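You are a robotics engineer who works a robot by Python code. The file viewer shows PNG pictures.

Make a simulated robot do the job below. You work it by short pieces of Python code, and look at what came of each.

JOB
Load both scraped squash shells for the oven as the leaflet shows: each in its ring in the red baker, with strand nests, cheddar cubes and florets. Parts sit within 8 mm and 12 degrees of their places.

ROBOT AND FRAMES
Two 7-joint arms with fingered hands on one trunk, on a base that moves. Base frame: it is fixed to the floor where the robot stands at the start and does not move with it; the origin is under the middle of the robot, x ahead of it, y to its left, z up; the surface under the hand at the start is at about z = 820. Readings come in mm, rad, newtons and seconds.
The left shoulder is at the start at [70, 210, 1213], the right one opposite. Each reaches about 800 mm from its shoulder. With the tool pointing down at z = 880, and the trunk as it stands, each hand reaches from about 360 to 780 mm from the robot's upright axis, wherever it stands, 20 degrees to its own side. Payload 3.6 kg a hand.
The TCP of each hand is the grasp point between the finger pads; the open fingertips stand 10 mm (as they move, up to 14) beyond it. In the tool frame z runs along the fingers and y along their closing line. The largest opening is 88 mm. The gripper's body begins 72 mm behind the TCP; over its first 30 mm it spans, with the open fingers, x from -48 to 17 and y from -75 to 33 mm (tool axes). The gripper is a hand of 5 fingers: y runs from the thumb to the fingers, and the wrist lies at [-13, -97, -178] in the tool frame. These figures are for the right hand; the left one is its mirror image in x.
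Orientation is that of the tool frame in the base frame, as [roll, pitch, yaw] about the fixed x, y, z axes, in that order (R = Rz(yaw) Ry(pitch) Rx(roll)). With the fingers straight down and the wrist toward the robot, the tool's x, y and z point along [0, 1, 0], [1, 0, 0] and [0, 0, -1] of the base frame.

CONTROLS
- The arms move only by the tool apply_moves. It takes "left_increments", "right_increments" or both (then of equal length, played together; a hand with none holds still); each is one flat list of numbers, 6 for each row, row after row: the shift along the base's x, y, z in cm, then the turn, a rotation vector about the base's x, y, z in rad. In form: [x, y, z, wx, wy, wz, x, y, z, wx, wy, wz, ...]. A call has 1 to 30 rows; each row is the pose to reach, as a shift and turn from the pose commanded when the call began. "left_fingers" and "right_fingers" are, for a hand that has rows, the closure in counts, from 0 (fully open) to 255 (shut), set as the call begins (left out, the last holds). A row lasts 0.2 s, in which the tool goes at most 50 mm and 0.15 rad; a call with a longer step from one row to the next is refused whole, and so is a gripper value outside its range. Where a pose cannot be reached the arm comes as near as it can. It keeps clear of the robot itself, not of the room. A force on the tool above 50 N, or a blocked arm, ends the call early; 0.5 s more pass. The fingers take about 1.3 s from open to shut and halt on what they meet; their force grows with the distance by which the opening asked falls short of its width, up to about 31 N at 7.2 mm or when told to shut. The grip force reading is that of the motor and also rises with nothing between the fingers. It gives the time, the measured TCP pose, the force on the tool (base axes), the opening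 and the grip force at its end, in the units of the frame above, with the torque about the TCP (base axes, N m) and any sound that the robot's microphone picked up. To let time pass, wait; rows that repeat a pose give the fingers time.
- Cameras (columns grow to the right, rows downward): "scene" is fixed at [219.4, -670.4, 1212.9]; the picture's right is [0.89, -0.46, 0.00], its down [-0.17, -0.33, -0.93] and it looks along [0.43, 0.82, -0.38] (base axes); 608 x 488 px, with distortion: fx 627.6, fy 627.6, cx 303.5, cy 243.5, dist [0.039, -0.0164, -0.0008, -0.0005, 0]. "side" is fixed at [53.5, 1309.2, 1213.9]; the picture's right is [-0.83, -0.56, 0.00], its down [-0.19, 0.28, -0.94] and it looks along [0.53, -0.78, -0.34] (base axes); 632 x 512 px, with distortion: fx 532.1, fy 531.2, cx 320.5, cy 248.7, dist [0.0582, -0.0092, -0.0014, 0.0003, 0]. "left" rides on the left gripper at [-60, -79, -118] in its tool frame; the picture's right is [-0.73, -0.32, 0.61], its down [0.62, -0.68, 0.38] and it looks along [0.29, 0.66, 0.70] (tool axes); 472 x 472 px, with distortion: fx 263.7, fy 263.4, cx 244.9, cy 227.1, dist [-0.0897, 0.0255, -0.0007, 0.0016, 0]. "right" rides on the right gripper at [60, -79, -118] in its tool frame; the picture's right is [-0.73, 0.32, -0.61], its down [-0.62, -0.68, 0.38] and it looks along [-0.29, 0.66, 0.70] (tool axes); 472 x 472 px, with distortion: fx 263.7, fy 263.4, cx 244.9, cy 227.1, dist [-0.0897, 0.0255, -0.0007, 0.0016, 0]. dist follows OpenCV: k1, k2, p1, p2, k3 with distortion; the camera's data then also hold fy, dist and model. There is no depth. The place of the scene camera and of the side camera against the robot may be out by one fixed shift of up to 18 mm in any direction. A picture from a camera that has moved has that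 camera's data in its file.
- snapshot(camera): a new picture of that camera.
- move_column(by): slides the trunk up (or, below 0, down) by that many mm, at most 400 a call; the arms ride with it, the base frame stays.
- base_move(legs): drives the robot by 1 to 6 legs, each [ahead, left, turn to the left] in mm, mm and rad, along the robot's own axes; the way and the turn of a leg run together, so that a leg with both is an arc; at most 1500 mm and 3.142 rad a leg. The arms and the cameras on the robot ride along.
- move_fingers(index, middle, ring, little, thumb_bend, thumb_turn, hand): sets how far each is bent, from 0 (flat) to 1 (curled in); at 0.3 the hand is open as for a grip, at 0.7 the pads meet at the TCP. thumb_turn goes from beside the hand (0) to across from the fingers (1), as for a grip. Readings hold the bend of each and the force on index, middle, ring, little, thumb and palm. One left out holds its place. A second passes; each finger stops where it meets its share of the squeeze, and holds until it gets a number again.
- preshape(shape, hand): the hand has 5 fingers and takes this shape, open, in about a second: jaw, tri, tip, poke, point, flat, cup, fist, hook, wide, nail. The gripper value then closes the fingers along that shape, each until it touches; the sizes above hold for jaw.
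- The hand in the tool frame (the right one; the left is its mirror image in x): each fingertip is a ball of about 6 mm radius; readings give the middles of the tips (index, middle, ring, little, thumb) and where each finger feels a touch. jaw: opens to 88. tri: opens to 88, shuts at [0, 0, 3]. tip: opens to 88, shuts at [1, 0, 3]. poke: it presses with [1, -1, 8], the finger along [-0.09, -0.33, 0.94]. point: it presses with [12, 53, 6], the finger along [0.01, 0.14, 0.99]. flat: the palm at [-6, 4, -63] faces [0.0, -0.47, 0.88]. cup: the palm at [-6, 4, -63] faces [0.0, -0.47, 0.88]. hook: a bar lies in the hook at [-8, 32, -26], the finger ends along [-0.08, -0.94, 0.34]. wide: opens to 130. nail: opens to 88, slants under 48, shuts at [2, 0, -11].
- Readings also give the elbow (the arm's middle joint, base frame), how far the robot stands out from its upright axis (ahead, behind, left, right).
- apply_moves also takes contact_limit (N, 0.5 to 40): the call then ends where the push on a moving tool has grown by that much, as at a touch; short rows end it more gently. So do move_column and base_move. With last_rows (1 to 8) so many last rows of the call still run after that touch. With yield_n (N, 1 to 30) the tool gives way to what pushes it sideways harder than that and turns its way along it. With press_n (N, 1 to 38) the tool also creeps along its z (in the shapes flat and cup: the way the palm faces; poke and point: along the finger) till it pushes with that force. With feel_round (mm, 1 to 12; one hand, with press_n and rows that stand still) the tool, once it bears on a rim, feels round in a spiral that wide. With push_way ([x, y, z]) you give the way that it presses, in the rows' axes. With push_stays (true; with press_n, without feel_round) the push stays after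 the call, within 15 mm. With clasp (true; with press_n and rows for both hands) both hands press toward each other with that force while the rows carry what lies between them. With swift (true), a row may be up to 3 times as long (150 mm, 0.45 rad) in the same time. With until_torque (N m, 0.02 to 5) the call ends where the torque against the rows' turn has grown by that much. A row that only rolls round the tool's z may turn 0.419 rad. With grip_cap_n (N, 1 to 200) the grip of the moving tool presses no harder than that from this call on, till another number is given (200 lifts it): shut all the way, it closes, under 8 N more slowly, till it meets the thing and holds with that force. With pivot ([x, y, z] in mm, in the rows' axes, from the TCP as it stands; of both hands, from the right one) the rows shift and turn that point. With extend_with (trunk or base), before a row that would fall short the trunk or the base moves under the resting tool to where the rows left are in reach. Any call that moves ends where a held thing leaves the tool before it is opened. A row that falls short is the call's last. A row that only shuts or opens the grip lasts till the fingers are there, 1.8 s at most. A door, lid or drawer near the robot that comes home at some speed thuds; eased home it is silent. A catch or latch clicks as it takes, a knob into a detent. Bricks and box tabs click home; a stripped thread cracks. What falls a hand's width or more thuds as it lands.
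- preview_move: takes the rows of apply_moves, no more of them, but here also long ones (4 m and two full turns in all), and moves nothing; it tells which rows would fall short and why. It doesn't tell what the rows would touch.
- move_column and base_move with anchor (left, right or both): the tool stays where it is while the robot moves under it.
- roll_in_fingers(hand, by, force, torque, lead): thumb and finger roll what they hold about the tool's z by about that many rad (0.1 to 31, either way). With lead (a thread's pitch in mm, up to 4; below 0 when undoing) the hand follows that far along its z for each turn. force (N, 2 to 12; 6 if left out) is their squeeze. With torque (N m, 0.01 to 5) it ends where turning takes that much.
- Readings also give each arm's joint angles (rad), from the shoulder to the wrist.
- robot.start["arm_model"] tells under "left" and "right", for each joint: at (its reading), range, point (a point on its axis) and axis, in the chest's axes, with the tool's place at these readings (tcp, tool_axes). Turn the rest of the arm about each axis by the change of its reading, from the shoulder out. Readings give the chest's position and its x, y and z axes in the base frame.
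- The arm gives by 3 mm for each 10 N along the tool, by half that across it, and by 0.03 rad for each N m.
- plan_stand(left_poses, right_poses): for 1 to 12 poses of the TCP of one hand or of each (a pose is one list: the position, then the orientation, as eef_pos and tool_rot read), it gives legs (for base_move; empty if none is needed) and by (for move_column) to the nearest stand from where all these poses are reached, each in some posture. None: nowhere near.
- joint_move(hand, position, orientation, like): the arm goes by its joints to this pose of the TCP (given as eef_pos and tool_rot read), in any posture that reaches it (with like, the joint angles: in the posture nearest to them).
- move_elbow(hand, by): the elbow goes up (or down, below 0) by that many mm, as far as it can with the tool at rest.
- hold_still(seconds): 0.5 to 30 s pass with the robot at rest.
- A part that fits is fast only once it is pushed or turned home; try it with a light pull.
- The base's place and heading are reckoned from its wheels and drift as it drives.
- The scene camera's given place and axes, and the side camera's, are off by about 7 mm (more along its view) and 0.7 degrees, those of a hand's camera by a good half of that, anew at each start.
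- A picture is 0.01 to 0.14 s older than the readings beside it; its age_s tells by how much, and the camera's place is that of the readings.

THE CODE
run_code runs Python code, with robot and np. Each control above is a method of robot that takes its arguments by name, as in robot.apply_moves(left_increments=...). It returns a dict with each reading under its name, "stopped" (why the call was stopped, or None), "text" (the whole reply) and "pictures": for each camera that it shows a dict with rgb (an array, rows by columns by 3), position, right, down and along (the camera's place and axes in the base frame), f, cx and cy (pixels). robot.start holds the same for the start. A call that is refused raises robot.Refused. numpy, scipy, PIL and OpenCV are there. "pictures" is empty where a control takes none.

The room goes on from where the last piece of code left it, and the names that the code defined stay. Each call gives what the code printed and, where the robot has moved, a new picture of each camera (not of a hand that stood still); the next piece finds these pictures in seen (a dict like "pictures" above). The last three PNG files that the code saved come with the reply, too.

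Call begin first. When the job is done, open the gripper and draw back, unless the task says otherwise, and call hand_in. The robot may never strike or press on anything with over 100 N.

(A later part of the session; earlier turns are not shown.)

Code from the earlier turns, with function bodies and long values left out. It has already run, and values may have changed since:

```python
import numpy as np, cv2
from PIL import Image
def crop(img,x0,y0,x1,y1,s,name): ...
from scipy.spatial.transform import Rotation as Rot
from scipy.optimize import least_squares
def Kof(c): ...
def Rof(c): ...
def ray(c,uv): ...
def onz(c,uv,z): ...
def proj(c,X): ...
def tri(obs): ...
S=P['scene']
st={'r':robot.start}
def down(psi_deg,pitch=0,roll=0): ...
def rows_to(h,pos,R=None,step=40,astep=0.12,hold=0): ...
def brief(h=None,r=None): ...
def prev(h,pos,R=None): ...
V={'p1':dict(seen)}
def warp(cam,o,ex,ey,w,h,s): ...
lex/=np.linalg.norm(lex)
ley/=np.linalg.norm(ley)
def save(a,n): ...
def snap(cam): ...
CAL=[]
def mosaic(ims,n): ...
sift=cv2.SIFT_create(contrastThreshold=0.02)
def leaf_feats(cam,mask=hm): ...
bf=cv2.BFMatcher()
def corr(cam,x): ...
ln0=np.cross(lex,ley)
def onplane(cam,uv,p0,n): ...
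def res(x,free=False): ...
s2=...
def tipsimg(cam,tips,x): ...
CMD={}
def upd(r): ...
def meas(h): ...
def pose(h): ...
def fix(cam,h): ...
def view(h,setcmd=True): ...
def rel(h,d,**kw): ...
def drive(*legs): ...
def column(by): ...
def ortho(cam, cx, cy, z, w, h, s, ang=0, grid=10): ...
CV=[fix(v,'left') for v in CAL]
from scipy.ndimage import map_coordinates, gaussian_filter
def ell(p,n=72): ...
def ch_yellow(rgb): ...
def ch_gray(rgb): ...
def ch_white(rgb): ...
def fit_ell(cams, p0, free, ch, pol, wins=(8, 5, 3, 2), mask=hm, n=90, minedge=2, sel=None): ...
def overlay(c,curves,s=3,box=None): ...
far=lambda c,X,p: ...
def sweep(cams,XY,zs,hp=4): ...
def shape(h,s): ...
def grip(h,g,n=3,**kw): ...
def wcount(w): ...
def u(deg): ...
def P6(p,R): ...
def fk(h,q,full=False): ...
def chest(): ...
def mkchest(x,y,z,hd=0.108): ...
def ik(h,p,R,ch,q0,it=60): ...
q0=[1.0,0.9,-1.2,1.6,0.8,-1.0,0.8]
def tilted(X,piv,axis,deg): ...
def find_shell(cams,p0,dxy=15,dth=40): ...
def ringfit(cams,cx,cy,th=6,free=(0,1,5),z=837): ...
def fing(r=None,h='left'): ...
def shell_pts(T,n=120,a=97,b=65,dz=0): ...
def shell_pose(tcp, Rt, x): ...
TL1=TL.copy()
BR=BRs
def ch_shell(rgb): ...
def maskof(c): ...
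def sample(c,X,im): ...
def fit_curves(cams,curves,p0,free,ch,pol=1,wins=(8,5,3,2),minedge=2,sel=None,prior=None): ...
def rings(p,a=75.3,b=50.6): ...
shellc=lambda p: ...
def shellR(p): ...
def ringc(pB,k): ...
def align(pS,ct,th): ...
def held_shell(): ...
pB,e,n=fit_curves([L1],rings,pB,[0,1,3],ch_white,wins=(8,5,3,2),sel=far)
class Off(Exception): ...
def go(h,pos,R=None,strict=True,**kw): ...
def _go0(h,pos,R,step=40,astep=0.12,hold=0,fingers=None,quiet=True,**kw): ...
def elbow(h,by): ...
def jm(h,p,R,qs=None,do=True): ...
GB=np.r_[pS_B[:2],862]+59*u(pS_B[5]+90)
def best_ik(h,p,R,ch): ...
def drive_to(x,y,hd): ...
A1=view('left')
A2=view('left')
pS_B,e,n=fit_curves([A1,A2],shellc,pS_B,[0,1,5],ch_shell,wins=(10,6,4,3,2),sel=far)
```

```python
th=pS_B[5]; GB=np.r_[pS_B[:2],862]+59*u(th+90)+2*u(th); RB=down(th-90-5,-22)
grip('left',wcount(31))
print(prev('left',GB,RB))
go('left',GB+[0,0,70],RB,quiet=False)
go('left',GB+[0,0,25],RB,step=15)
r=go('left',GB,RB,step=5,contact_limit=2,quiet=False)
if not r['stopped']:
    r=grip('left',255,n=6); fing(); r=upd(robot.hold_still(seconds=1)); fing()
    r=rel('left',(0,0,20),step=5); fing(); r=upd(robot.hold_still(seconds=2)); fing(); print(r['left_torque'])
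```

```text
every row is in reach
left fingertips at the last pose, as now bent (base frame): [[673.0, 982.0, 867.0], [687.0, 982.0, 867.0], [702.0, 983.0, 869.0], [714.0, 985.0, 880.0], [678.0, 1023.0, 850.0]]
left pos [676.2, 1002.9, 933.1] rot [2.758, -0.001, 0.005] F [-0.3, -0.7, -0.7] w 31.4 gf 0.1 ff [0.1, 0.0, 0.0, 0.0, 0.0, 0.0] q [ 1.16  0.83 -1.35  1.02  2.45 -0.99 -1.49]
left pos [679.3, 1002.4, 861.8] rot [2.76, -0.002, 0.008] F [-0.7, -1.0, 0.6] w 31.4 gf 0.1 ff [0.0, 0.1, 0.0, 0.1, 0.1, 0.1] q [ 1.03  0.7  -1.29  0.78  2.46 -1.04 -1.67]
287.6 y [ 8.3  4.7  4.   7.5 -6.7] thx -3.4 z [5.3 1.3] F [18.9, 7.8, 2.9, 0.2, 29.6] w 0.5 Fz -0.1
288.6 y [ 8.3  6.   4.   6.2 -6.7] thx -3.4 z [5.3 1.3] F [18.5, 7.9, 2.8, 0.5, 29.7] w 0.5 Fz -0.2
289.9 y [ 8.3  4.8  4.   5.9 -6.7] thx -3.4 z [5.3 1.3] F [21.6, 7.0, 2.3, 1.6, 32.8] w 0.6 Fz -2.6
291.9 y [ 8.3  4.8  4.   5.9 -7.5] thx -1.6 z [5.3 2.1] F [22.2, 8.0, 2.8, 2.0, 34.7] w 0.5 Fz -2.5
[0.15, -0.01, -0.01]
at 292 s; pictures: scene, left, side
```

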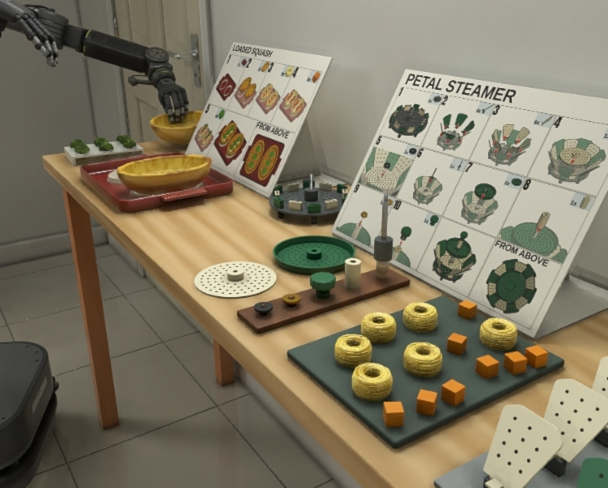

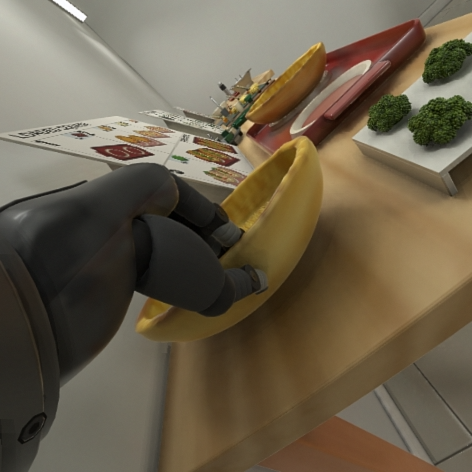

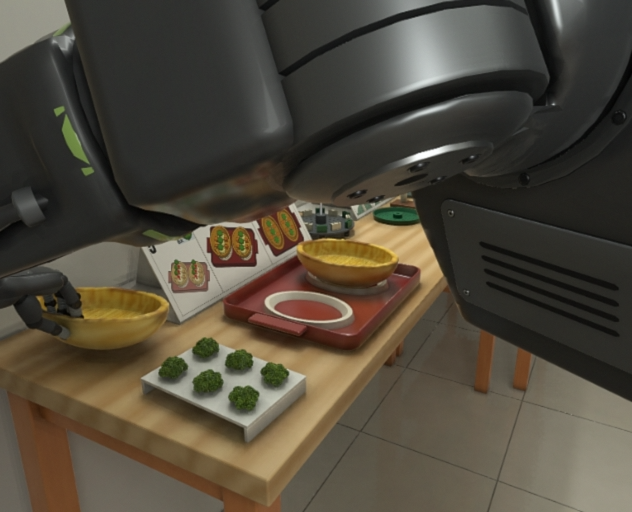

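```python
go('left',GB+[-10,0,85],down(th-90-7,-27),step=10,astep=.05); fing()
go('left',(525,985,950),step=15); fing()
go('left',(516,765,940),down(-98,-28),step=15,quiet=False); fing()
print(prev('right',(470,640,1080),down(0,5)))
go('right',(440,620,1090),down(0,5),quiet=False); R1=view('right'); L1=view('left')
T=shell_pose(L1['tcp'],L1['Rt'],[12,7,0,0,0,0]); print(T[0])
pB,e,n=fit_curves([L1],lambda p:rings(p)[1:],pB,[0,1,3],ch_white,wins=(12,8,5,3,2),sel=far); print('baker',pB,e,n)
pS,e,n=fit_curves([R1,L1],shellc,[*T[0],97,65,5,0,0],[0,1,2,5,6,7],ch_shell,wins=(8,6,4,3,2),sel=far); print('shell',pS,np.degrees(pS[6:]),e,n)
save(mosaic([overlay(v,shellc(pS)+rings(pB)[1:],2) for v in (R1,L1)],2),'c.png')
```

```text
294.1 y [ 8.3  4.8  4.   4.6 -7.9] thx -2.6 z [5.3 1.6] F [21.8, 7.0, 2.2, 2.7, 33.3] w 0.6 Fz -2.9
296.6 y [ 8.3  4.   2.8  3.8 -7.9] thx -2.6 z [5.3 1.6] F [23.2, 7.5, 1.9, 2.9, 34.8] w 0.0 Fz -2.7
left pos [515.2, 765.6, 940.6] rot [2.655, -0.001, -0.14] F [-0.2, -0.2, -3.7] w 0.0 gf 31.0 ff [23.5, 5.6, 0.7, 5.1, 34.8, 0.0] q [ 1.17  0.57 -1.5   1.5   2.16 -0.47 -1.04]
301.0 y [ 6.8  3.7  3.2  2.  -7.9] thx -2.6 z [3.8 1.6] F [23.5, 5.6, 0.7, 5.1, 34.8] w 0.0 Fz -3.7
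every row is in reach
right fingertips at the last pose, as now bent (base frame): [[518.0, 646.0, 1074.0], [519.0, 632.0, 1073.0], [520.0, 618.0, 1076.0], [519.0, 605.0, 1092.0], [420.0, 641.0, 1083.0]]
right pos [437.4, 620.6, 1087.6] rot [-3.054, -0.005, 1.574] F [-0.4, 0.2, -1.2] w 87.6 gf 0.1 ff [0.0, 0.0, 0.0, 0.0, 0.1, 0.0] q [ 1.6   1.02 -1.43  1.99  1.32 -1.25  0.65]
[518.86 707.34 951.8 ]
baker [523.59 630.68 835.     4.89] 0.22 38
shell [516.79 707.78 954.17  97.    65.    14.11   0.     0.03] [0.1  1.56] 0.43 73
at 303 s; pictures: scene, right, left, side, c.png
```

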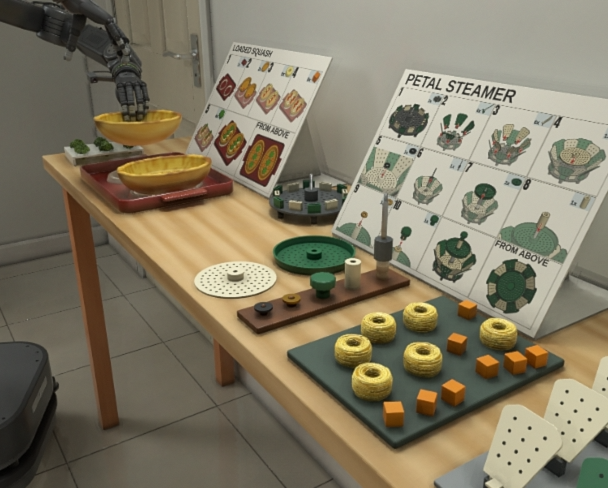

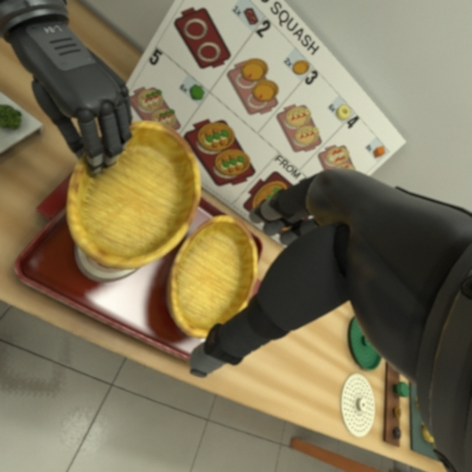

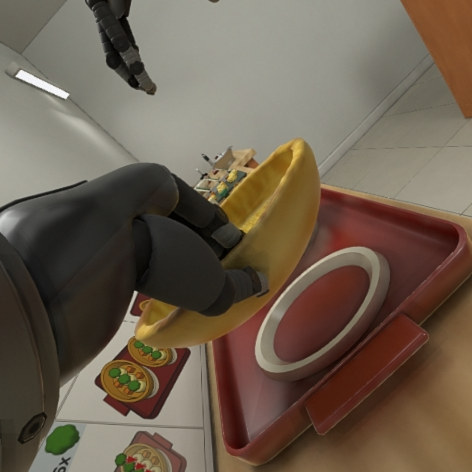

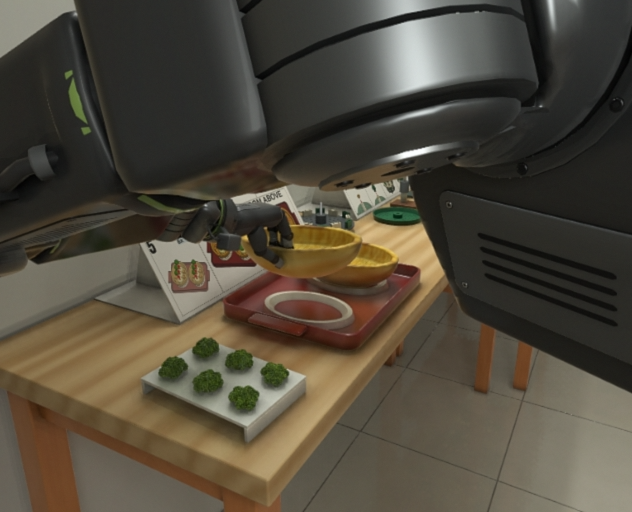

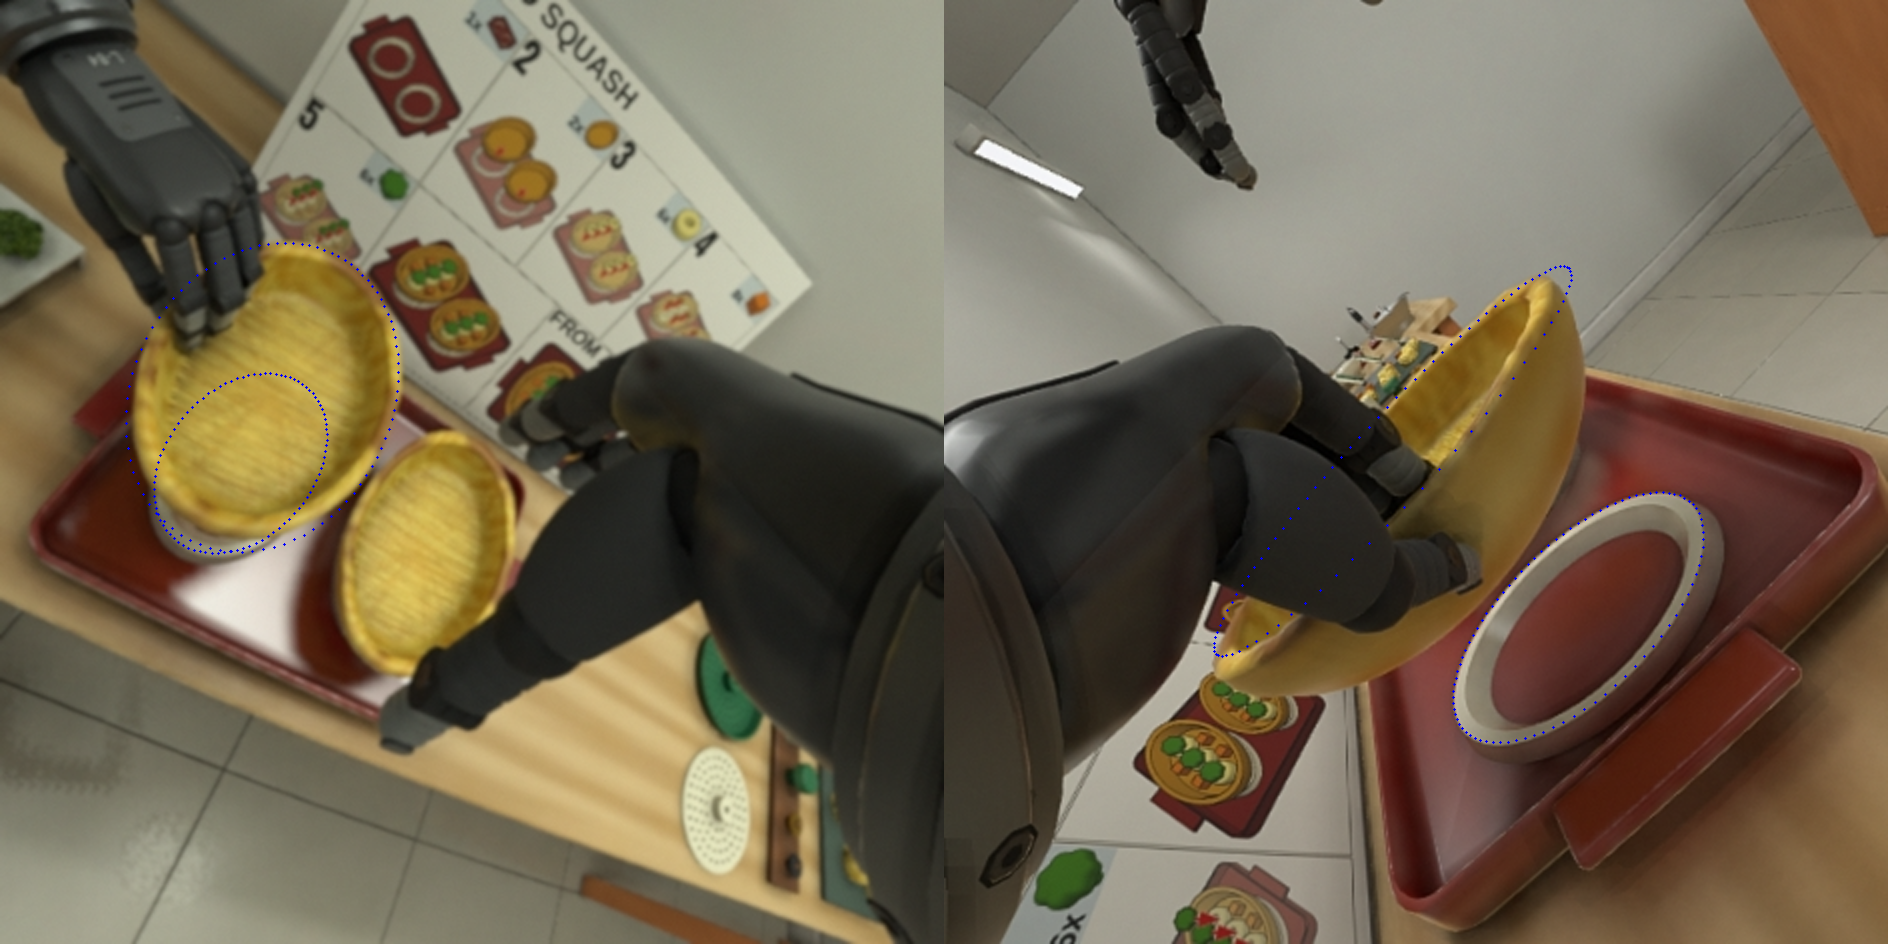

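```python
from scipy.spatial import ConvexHull
DZ=np.array([0.5,-3,-12,-22,-32,-42,-50,-54.])
def bowl(p,prof):
    R_=shellR(p); return np.vstack([ell([0,0,d,97*s,65*s,0],72) for d,s in zip(DZ,prof)])@R_.T+p[:3]
PROF=np.array([0.96,1.0,0.99,0.95,0.88,0.77,0.64,0.55])
def hullpts(c,X):
    uv=proj(c,X); h=ConvexHull(uv).vertices; return h,uv
def fit_bowl(cams,p0,free=(0,1,2,5,6,7),fprof=(),wins=(10,6,4,3,2),prof=None,excl=None):
    p=np.array(p0,float); prof=(PROF if prof is None else prof).copy(); free=list(free); fprof=list(fprof)
    ims=[gaussian_filter(ch_shell(c['rgb']),0.7) for c in cams]
    for w in wins:
        obs=[]; X=bowl(p,prof)
        for c,im in zip(cams,ims):
            h,uv=hullpts(c,X); q=uv[h]; T=np.roll(q,-1,0)-np.roll(q,1,0); N=np.c_[T[:,1],-T[:,0]]; N/=np.linalg.norm(N,axis=1)[:,None]
            if np.mean(np.sum(N*(q-q.mean(0)),1))<0: N=-N
            s=np.arange(-w-1,w+1.01,.25); Q=q[:,None]+N[:,None]*s[None,:,None]
            val=map_coordinates(im,[Q[...,1],Q[...,0]],order=1,mode='nearest'); g=-(val[:,8:]-val[:,:-8])/2; k=g.argmax(1); e=q+N*s[4:-4][k][:,None]
            ok=sample(c,X[h],im)[1]&(g.max(1)>4); obs.append((c,h[ok],e[ok],N[ok]))
        def f(x):
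            q=p.copy(); q[free]=x[:len(free)]; pr=prof.copy(); pr[fprof]=x[len(free):]; X=bowl(q,pr)
            return np.concatenate([np.sum((proj(c,X[h])-e)*N,1) for c,h,e,N in obs if len(h)]+[(pr-PROF)[fprof]*30])
        s=least_squares(f,np.r_[p[free],prof[fprof]],loss='cauchy',f_scale=1.0,x_scale='jac'); p[free]=s.x[:len(free)]; prof[fprof]=s.x[len(free):]
    return p,prof,round(float(np.median(np.abs(s.fun))),2),len(s.fun)
def bowl_ov(c,p,prof=None):
    X=bowl(p,PROF if prof is None else prof); return X[hullpts(c,X)[0]]
pS,prof,e,n=fit_bowl([R1,L1],[521,707,952,97,65,10,-.03,0.03],fprof=(2,3,4,5,6)); print(pS,np.degrees(pS[6:]),prof,e,n)
save(mosaic([overlay(v,[bowl_ov(v,pS,prof),ell(pS)],3,700) for v in (R1,L1)],2),'a.png')
```

```text
[525.13 709.29 952.96  97.    65.    11.96  -0.05   0.05] [-2.91  2.89] [0.96 1.   0.99 0.95 0.89 0.76 0.64 0.55] 0.46 104
at 303 s; pictures: a.png
```

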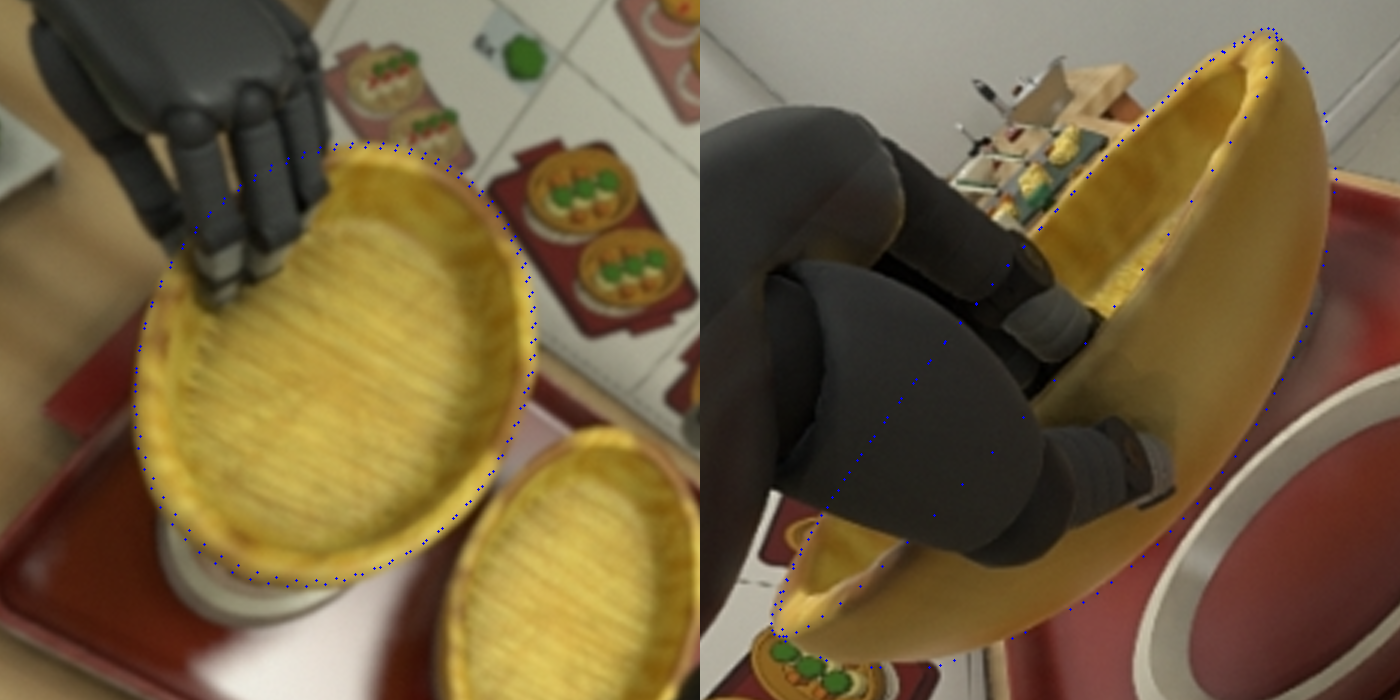

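```python
rel_shell=(L1['Rt'].T@(pS[:3]-L1['tcp']),L1['Rt'].T@shellR(pS))
ct=ringc(pB,1)+[0,0,894]; p,R=align(held_shell(),ct,5.3); print(ct,p,R[:,2]); print(prev('left',p-[0,0,15],R)[:100])
go('left',p+[0,0,45],R,step=8,astep=.04)
r=go('left',p,R,step=5,contact_limit=3,quiet=False); fing()
go('right',(470,640,1050),down(5,5)); R2=view('right'); L1=view('left')
pS,prof,e,n=fit_bowl([R2,L1],held_shell(),wins=(4,3,2)); print('shell',pS,np.degrees(pS[6:]),e,n)
pSA,prof,e,n=fit_bowl([R2,R1],[*ringc(pB,-1)[:2],880,97,65,5.5,0,0],free=(0,1,5),wins=(5,3,2)); print('shellA',pSA,ringc(pB,-1),e,n)
save(mosaic([overlay(v,[bowl_ov(v,pS),bowl_ov(v,pSA)]+rings(pB)[1:],2) for v in (R2,L1)],2),'b.png')
```

```text
[517.61 700.62 894.  ] [514.69 757.91 877.71] [-0.07 -0.49 -0.87]
every row is in reach
left fingertips at the last pose, as now bent (base frame): [[509.0, 749.0, 86
left pos [515.9, 756.2, 876.7] rot [2.623, -0.063, -0.249] F [-0.4, 0.2, -2.9] w 0.0 gf 31.3 ff [22.8, 4.8, 1.9, 3.9, 33.8, 0.0] q [ 0.95  0.43 -1.32  1.24  2.22 -0.65 -1.45]
306.4 y [ 7.2  5.2  2.1  2.3 -8.5] thx -1.1 z [3.7 1. ] F [22.8, 4.8, 1.9, 3.9, 33.8] w 0.0 Fz -2.9
shell [517.94 698.03 895.83  97.    65.     5.03   0.01   0.02] [0.56 1.21] 0.61 102
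shellA [534.98 557.38 880.    97.    65.     4.33   0.     0.  ] [529.58 560.73   0.  ] 0.69 63
at 307 s; pictures: scene, right, left, side, b.png
```

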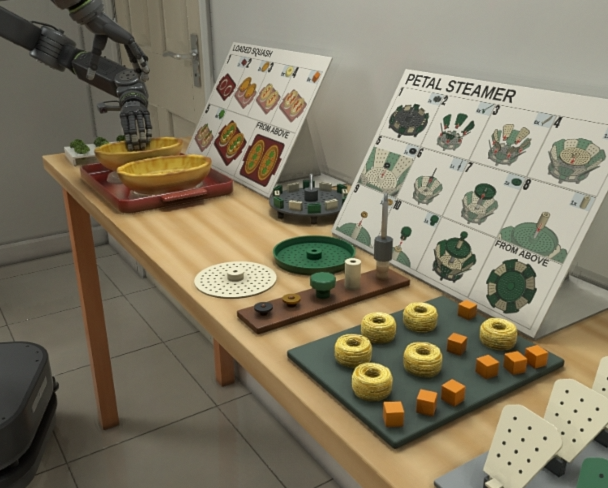

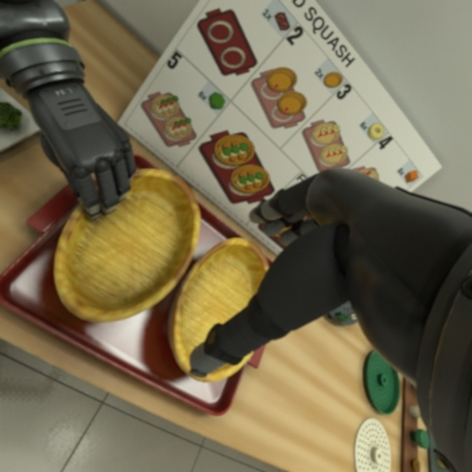

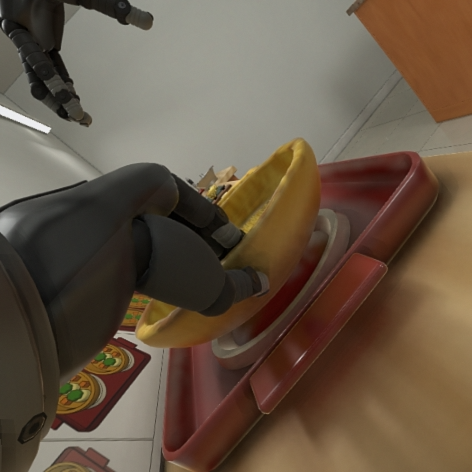

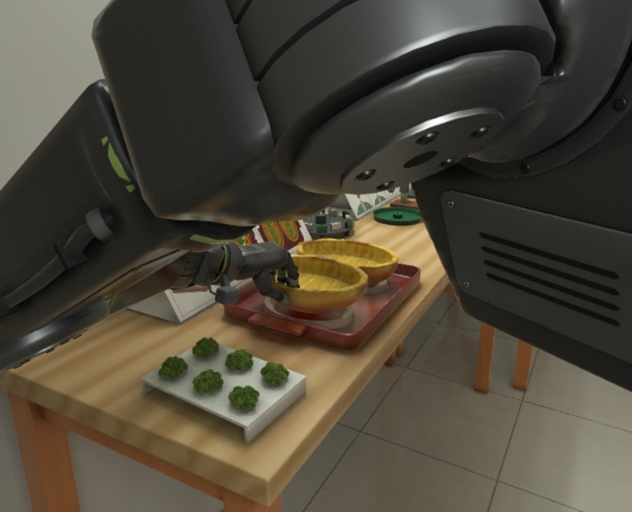

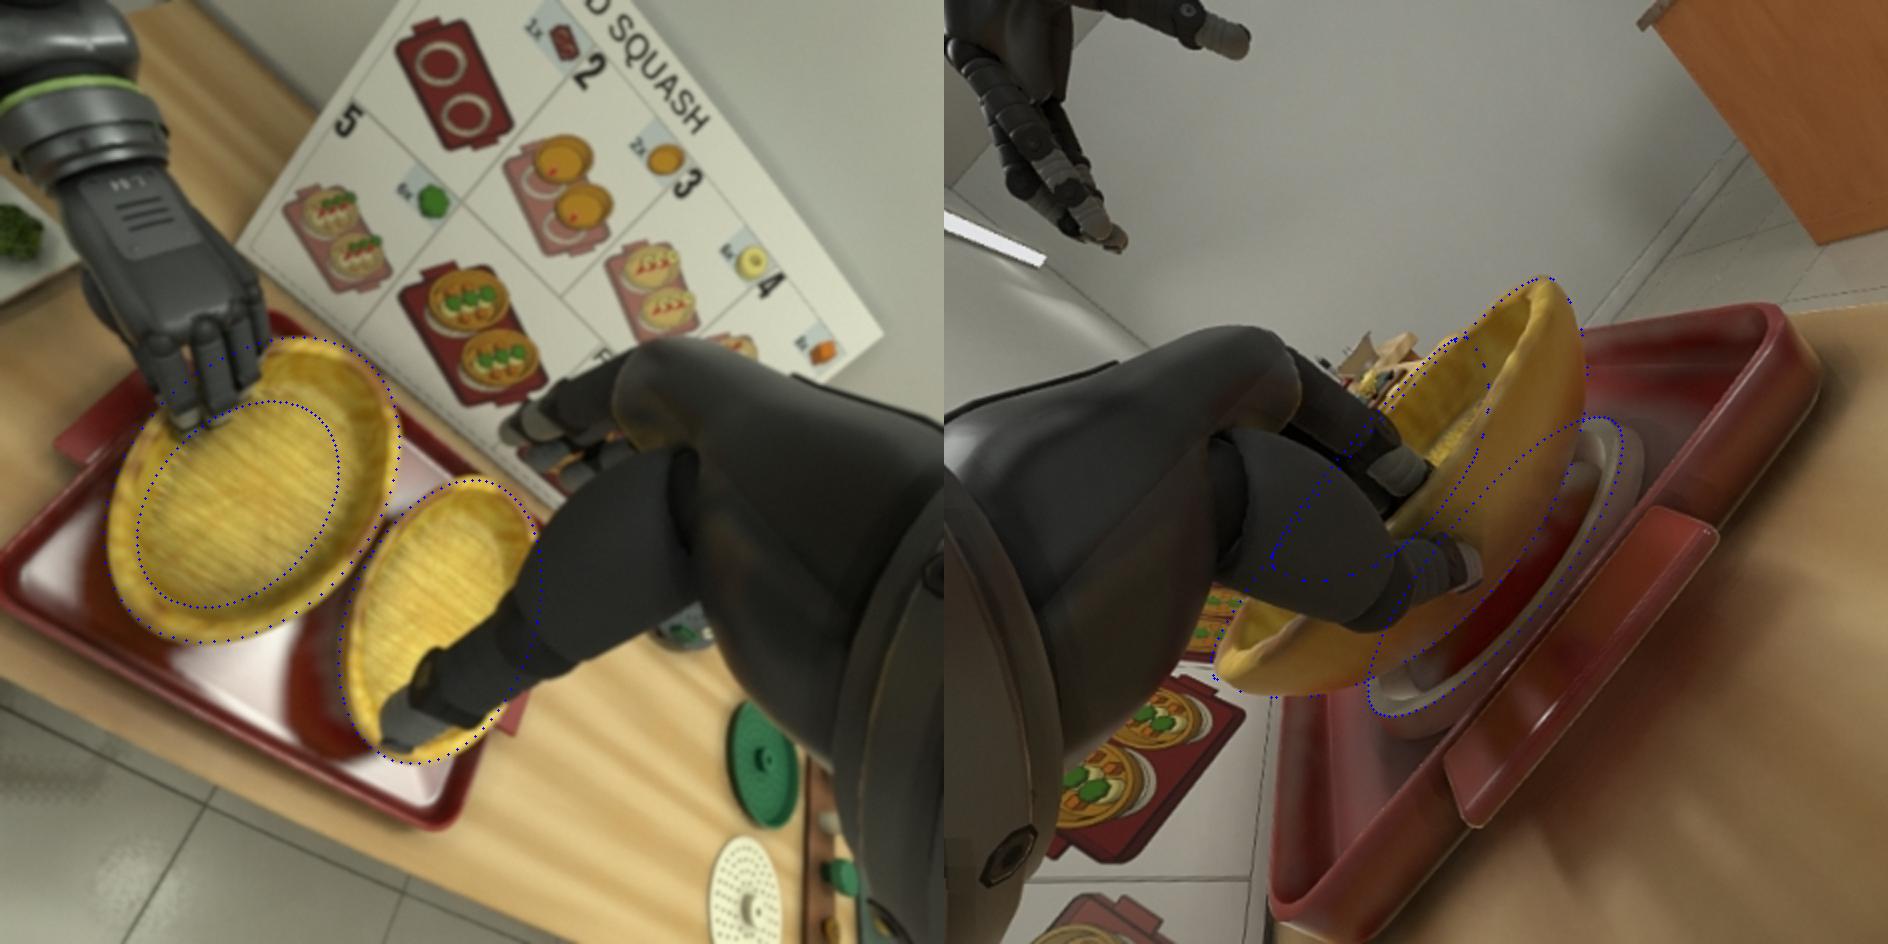

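```python
rel('left',(0,1.5,0))
r=rel('left',(0,0,-20),step=1.5,contact_limit=3.5,quiet=False); fing()
r=upd(robot.hold_still(seconds=0.6)); print(r['left_mean force'],r['left_torque'])
L1=view('left'); print(L1['tcp'])
if r['left_mean force'][2]<-1: rel('left',(0,0,-1.5),step=1,hold=1); fing()
grip('left',wcount(11),n=3); fing(); r=grip('left',wcount(18),n=3); fing()
r=rel('left',(0,3,8),step=3); r=grip('left',wcount(26),n=2); fing()
r=rel('left',(0,3,30),step=6,quiet=False)
rel('left',(0,10,60),step=15)
R2=view('right')
```

```text
left pos [515.8, 757.0, 865.0] rot [2.619, -0.064, -0.248] F [1.0, 0.6, -0.4] w 0.0 gf 30.8 ff [22.4, 5.2, 2.8, 3.5, 33.8, 0.0] q [ 0.94  0.42 -1.33  1.2   2.26 -0.65 -1.51]
STOPPED stopped in row 11 (left hand): the force on the tool changed by as much as was asked; the commanded pose now lies on the row's line, as far along as the tool got
  stop: stopped in row 11 (left hand): the force on the tool changed by as much as was asked; the 
310.8 y [ 7.1  4.2  2.4  2.3 -8.5] thx -1.1 z [3.8 1. ] F [22.4, 5.2, 2.8, 3.5, 33.8] w 0.0 Fz -0.4
[0.01, 0.55, -1.27] [0.1, 0.03, 0.01]
[514.97 757.88 863.77]
312.1 y [ 7.1  4.2  1.8  0.6 -8.5] thx -1.1 z [3.8 1. ] F [23.2, 4.9, 2.0, 4.0, 33.8] w 0.0 Fz -1.2
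313.9 y [ 12.3  11.4  11.6  13.1 -13.8] thx -0.1 z [4.1 3. ] F [0.7, 0.0, 0.1, 0.0, 0.0] w 11.7 Fz 0.5
314.9 y [ 15.9  15.1  14.8  17.1 -16. ] thx -0.1 z [2.9 2.7] F [0.0, 0.1, 0.0, 0.1, 0.0] w 17.4 Fz -0.4
316.8 y [ 18.9  19.6  19.9  20.3 -20.5] thx -0.4 z [2.4 3.5] F [0.0, 0.0, 0.0, 0.0, 0.0] w 24.3 Fz 0.2
left pos [513.5, 763.1, 902.0] rot [2.621, -0.062, -0.255] F [-0.2, 0.2, 0.9] w 24.3 gf 0.0 ff [0.1, 0.1, 0.0, 0.0, 0.0, 0.1] q [ 1.    0.48 -1.35  1.32  2.22 -0.64 -1.38]
at 320 s; pictures: scene, left, side
```

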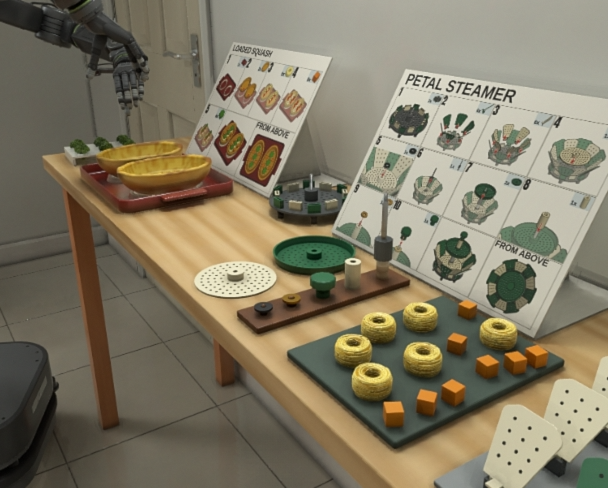

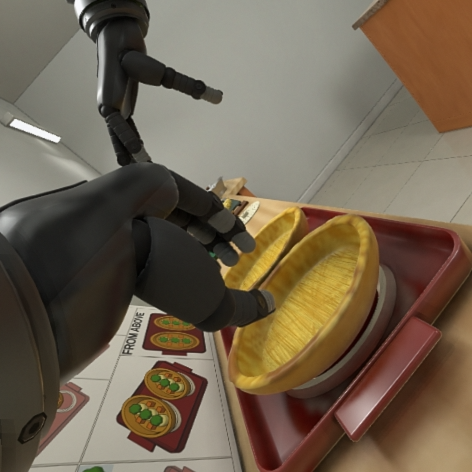

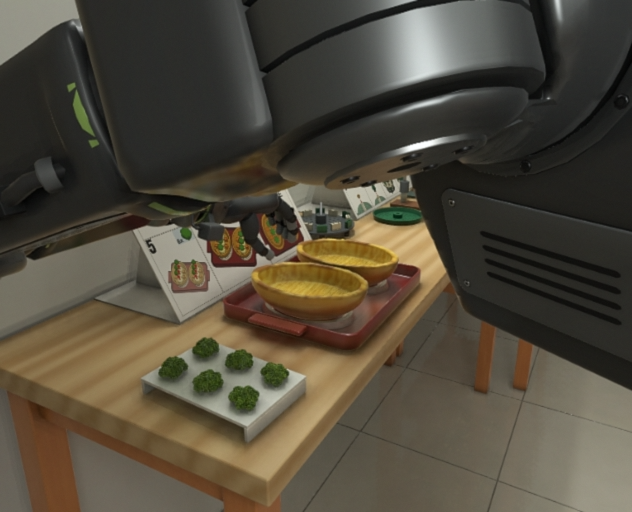

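```python
go('right',(300,540,1120),down(-20))
go('left',(520,860,1040),down(-50,-10),quiet=False)
go('left',(540,920,1060),down(-20,0),quiet=False)
column(70)
drive([0,0,0.45]); drive_to(10,470,0.1)
brief(); print(st['r']['left_elbow'],st['r']['chest position'])
shape('left','tip'); grip('left',wcount(50))
VW=[]
for p,o in [((540,740,1010),(-20,0)),((560,700,1000),(10,0)),((540,600,1000),(25,0)),((470,620,1020),(5,0)),((580,660,1040),(-10,10))]:
    go('left',p,down(*o)); VW.append(view('left'))
save(mosaic([ortho(v,528,628,846,380,280,2.4,5.6,50) for v in VW],2),'a.png')
```

```text
left pos [519.3, 859.7, 1042.2] rot [2.965, 0.003, 0.697] F [-0.6, 0.1, -0.2] w 24.3 gf 0.0 ff [0.1, 0.0, 0.0, 0.0, 0.0, 0.1] q [ 1.27  0.77 -1.32  2.11  0.81 -1.14  0.88]
left pos [539.9, 920.2, 1059.6] rot [-3.141, 0.0, 1.221] F [-0.6, -0.3, -0.8] w 24.3 gf 0.0 ff [0.0, 0.0, 0.1, 0.0, 0.0, 0.1] q [ 1.61  0.79 -1.57  2.1   0.98 -1.42  1.36]
base [19.3, 981.3, 0.088] None
base [11.8, 462.7, 0.118] None
left pos [503.0, 640.0, 1131.7] rot [-3.138, -0.003, 1.688] F [-0.3, 0.0, -0.1] w 24.3 gf 0.1 ff [0.0, 0.0, 0.0, 0.1, 0.1, 0.0] q [ 1.65  0.78 -1.59  2.1   1.   -1.42  1.36]
right pos [459.3, 190.6, 1191.9] rot [3.14, -0.001, 1.691] F [-0.1, -0.2, 0.5] w 87.6 gf 0.0 ff [0.0, 0.0, 0.0, 0.0, 0.0, 0.0] q [ 1.61  1.57 -1.29  2.35  1.33 -1.33  0.81]
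[269.5, 900.7, 1308.5] [15.4, 462.4, 1290.8]
at 344 s; pictures: scene, right, left, side
```

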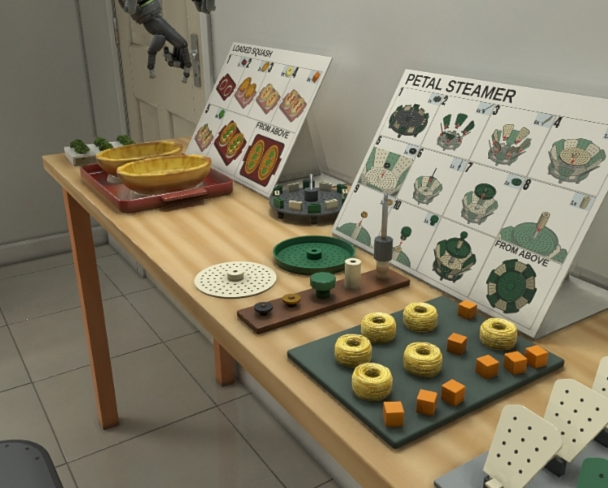

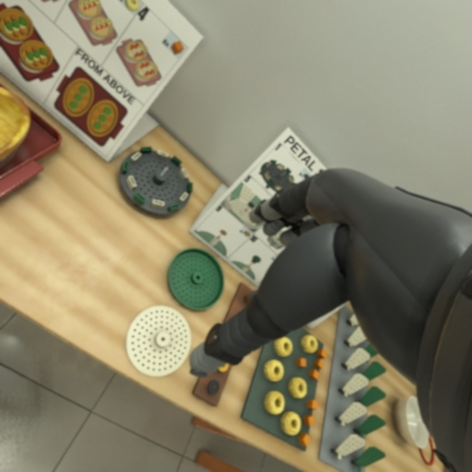

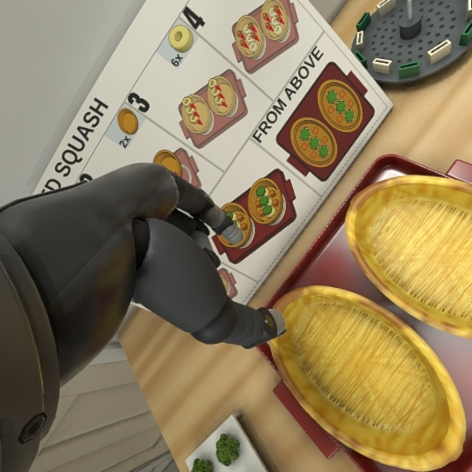

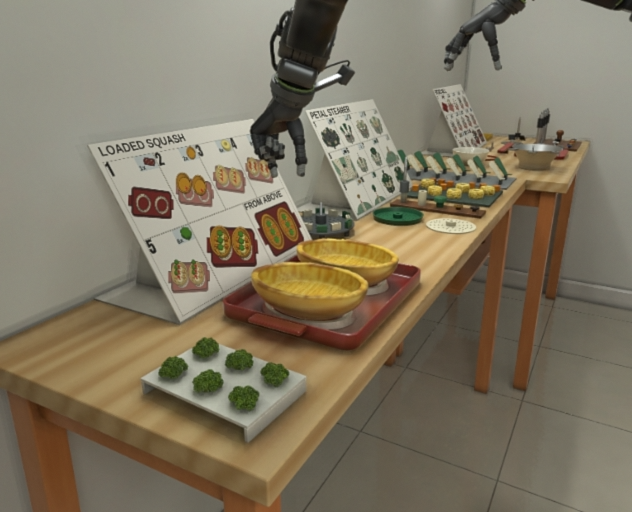

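```python
import itertools; _cnt=itertools.count()
def show(a): 
    n='p%03d.png'%next(_cnt); Image.fromarray(a).save(n); return n
viewsL=CAL+[V['leaf1'],V['leaf2'],V['leaf3'],V['leaf4'],V['p1']['left']]
xs=s2.x; MV=[corr(corr(v,xs[:6]),k) for v,k in zip(viewsL,xs[9:].reshape(-1,6))]
for v in MV: v['hand']='left'
LN=ln0+xs[6]*lex+xs[7]*ley; LN/=np.linalg.norm(LN); LP0=(TL1+BR)/2+xs[8]*ln0
LO=TL1-LN*((TL1-LP0)@LN); LX=lex-LN*(lex@LN); LX/=np.linalg.norm(LX); LY=np.cross(LN,LX); print(LX,LY,LO)
def lfeat(cam,O=None,X_=None,Y_=None,mask=None):
    O=LO if O is None else O; X_=LX if X_ is None else X_; Y_=LY if Y_ is None else Y_
    w=warp(cam,O,X_,Y_,420,297,2); cm=dict(cam); cm['rgb']=255-(maskof(cam) if mask is None else mask)
    m=cv2.erode((warp(cm,O,X_,Y_,420,297,2)>200).astype('u1'),np.ones((15,15)))
    kp,de=sift.detectAndCompute(cv2.cvtColor(w,cv2.COLOR_RGB2GRAY),m)
    if len(kp)==0: return np.zeros((0,2)),np.zeros((0,2)),None
    xy=(np.array([k.pt for k in kp])+.5)/2
    return xy,proj(cam,O+xy[:,:1]*X_+xy[:,1:]*Y_),de
REF=[lfeat(MV[i]) for i in (0,1,3,5,8,9,11,12,14)]
OD=np.zeros(3)  # odom->map: dx,dy,dyaw about the pivot
PIV=np.array([528.,627.,0])
def o2m(X,od=None):
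    od=OD if od is None else od; Rz=Rot.from_euler('z',od[2]).as_matrix(); return (np.array(X,float)-PIV)@Rz.T+PIV+[od[0],od[1],0]
def m2o(X,od=None):
    od=OD if od is None else od; Rz=Rot.from_euler('z',od[2]).as_matrix(); return (np.array(X,float)-PIV-[od[0],od[1],0])@Rz+PIV
def cam_xf(c,Rw,tw):
    c2=dict(c); c2['position']=Rw@c['position']+tw; c2['right'],c2['down'],c2['along']=Rof(c)@Rw.T
    if 'tcp' in c: c2['tcp']=Rw@c['tcp']+tw; c2['Rt']=Rw@c['Rt']
    return c2
def cam_o2m(c,od=None):
    od=OD if od is None else od; Rz=Rot.from_euler('z',od[2]).as_matrix(); return cam_xf(c,Rz,PIV-Rz@PIV+[od[0],od[1],0])
def locate(c,verbose=False):
    cm=cam_o2m(c); xy,uv,de=lfeat(cm); A=[];B=[]
    if de is not None and len(xy)>5:
      for rxy,_,rde in REF:
        for a,b in bf.knnMatch(de,rde,k=2):
            if a.distance<0.7*b.distance and np.linalg.norm(xy[a.queryIdx]-rxy[a.trainIdx])<45: A.append(a.queryIdx);B.append(rxy[a.trainIdx])
    if len(A)<25: print('locate: few matches',len(A)); cm['n']=0; return cm
    A=np.array(A);B=np.array(B); H,inl=cv2.findHomography(xy[A],B,cv2.RANSAC,0.8); k=inl.ravel()>0; A=A[k];B=B[k]
    ids=np.unique(A); B=np.array([B[A==i].mean(0) for i in ids]); X=LO+B[:,:1]*LX+B[:,1:]*LY; U=uv[ids]; p0=cm['position']
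    def mk(x):
        Rw=Rot.from_rotvec(x[3:]).as_matrix(); return cam_xf(cm,Rw,p0-Rw@p0+x[:3])
    f=lambda x: np.r_[(proj(mk(x),X)-U).ravel()/0.6,x/np.array([30,30,1.0,.002,.002,.02])]
    s=least_squares(f,np.zeros(6),x_scale=[1,1,1,.003,.003,.003]); c2=mk(s.x); c2['n']=len(ids); c2['rms']=float(np.sqrt(np.mean(s.fun[:-6]**2))*.6)
    dy=OD[2]+s.x[5]; Xb=np.r_[c['position'][:2],0]; Rz=Rot.from_euler('z',dy).as_matrix()
    c2['od']=np.r_[(c2['position']-(Rz@(Xb-PIV)+PIV))[:2],dy]
    if verbose: print('n',len(ids),'rms',round(c2['rms'],2),'od',c2['od'][:2],round(np.degrees(dy),2),'dz',round(s.x[2],1),'tilt',np.round(s.x[3:5]*1000,1))
    return c2
VM=[locate(v,True) for v in VW]; OD=np.mean([v['od'] for v in VM],0)
pB0,e,n=fit_curves(MV[:11],rings,[528.8,627,835,5.5],[0,1,2,3],ch_white,wins=(3,2,2),sel=far); print('baker map',pB0,e,n,ringc(pB0,-1),ringc(pB0,1))
SHM={}
for k in (-1,1):
    p,prof,e,n=fit_bowl(VM,[*ringc(pB0,k)[:2],880,97,65,5.5,0,0],free=(0,1,2,5),wins=(4,3,2)); print(k,p,p[:2]-ringc(pB0,k)[:2],e,n); SHM[k]=p
    p,prof,e,n=fit_bowl(VM,p,wins=(3,2)); print('   free',p,np.degrees(p[6:]),e,n)
show(mosaic([ortho(v,*pB0[:2],846,380,280,2.4,pB0[3],50) for v in [MV[4],MV[2]]+VM[:4]],2))
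show(mosaic([ortho(v,*pB0[:2],879,300,220,3,pB0[3],10) for v in VM[:4]],2))
```

```text
[ 0.1  -0.99 -0.  ] [-0.5  -0.05 -0.87] [ 812.15  845.85 1086.78]
n 930 rms 0.18 od [8.3  2.66] 0.03 dz 0.3 tilt [0.3 1.3]
n 942 rms 0.18 od [7.91 3.92] 0.07 dz 0.1 tilt [-0.5  0.5]
n 946 rms 0.19 od [7.86 2.77] 0.05 dz -0.2 tilt [-1.5  0.4]
n 830 rms 0.17 od [8.17 1.85] -0.03 dz -0.2 tilt [ 0.6 -0.9]
n 765 rms 0.19 od [8.17 3.11] -0.12 dz 0.1 tilt [0.1 1.5]
baker map [527.95 627.24 836.31   5.78] 0.5 1191 [535.02 557.4    0.  ] [520.87 697.09   0.  ]
-1 [536.21 557.06 886.53  97.    65.     6.75   0.     0.  ] [ 1.18 -0.34] 0.73 232
   free [535.76 557.17 885.16  97.    65.     6.08   0.03   0.02] [1.5 1.1] 0.76 235
1 [520.73 695.68 885.11  97.    65.    10.25   0.     0.  ] [-0.14 -1.41] 1.03 249
   free [519.84 694.67 883.25  97.    65.     9.28   0.04   0.11] [2.57 6.15] 0.69 244
at 344 s; pictures: p001.png
```

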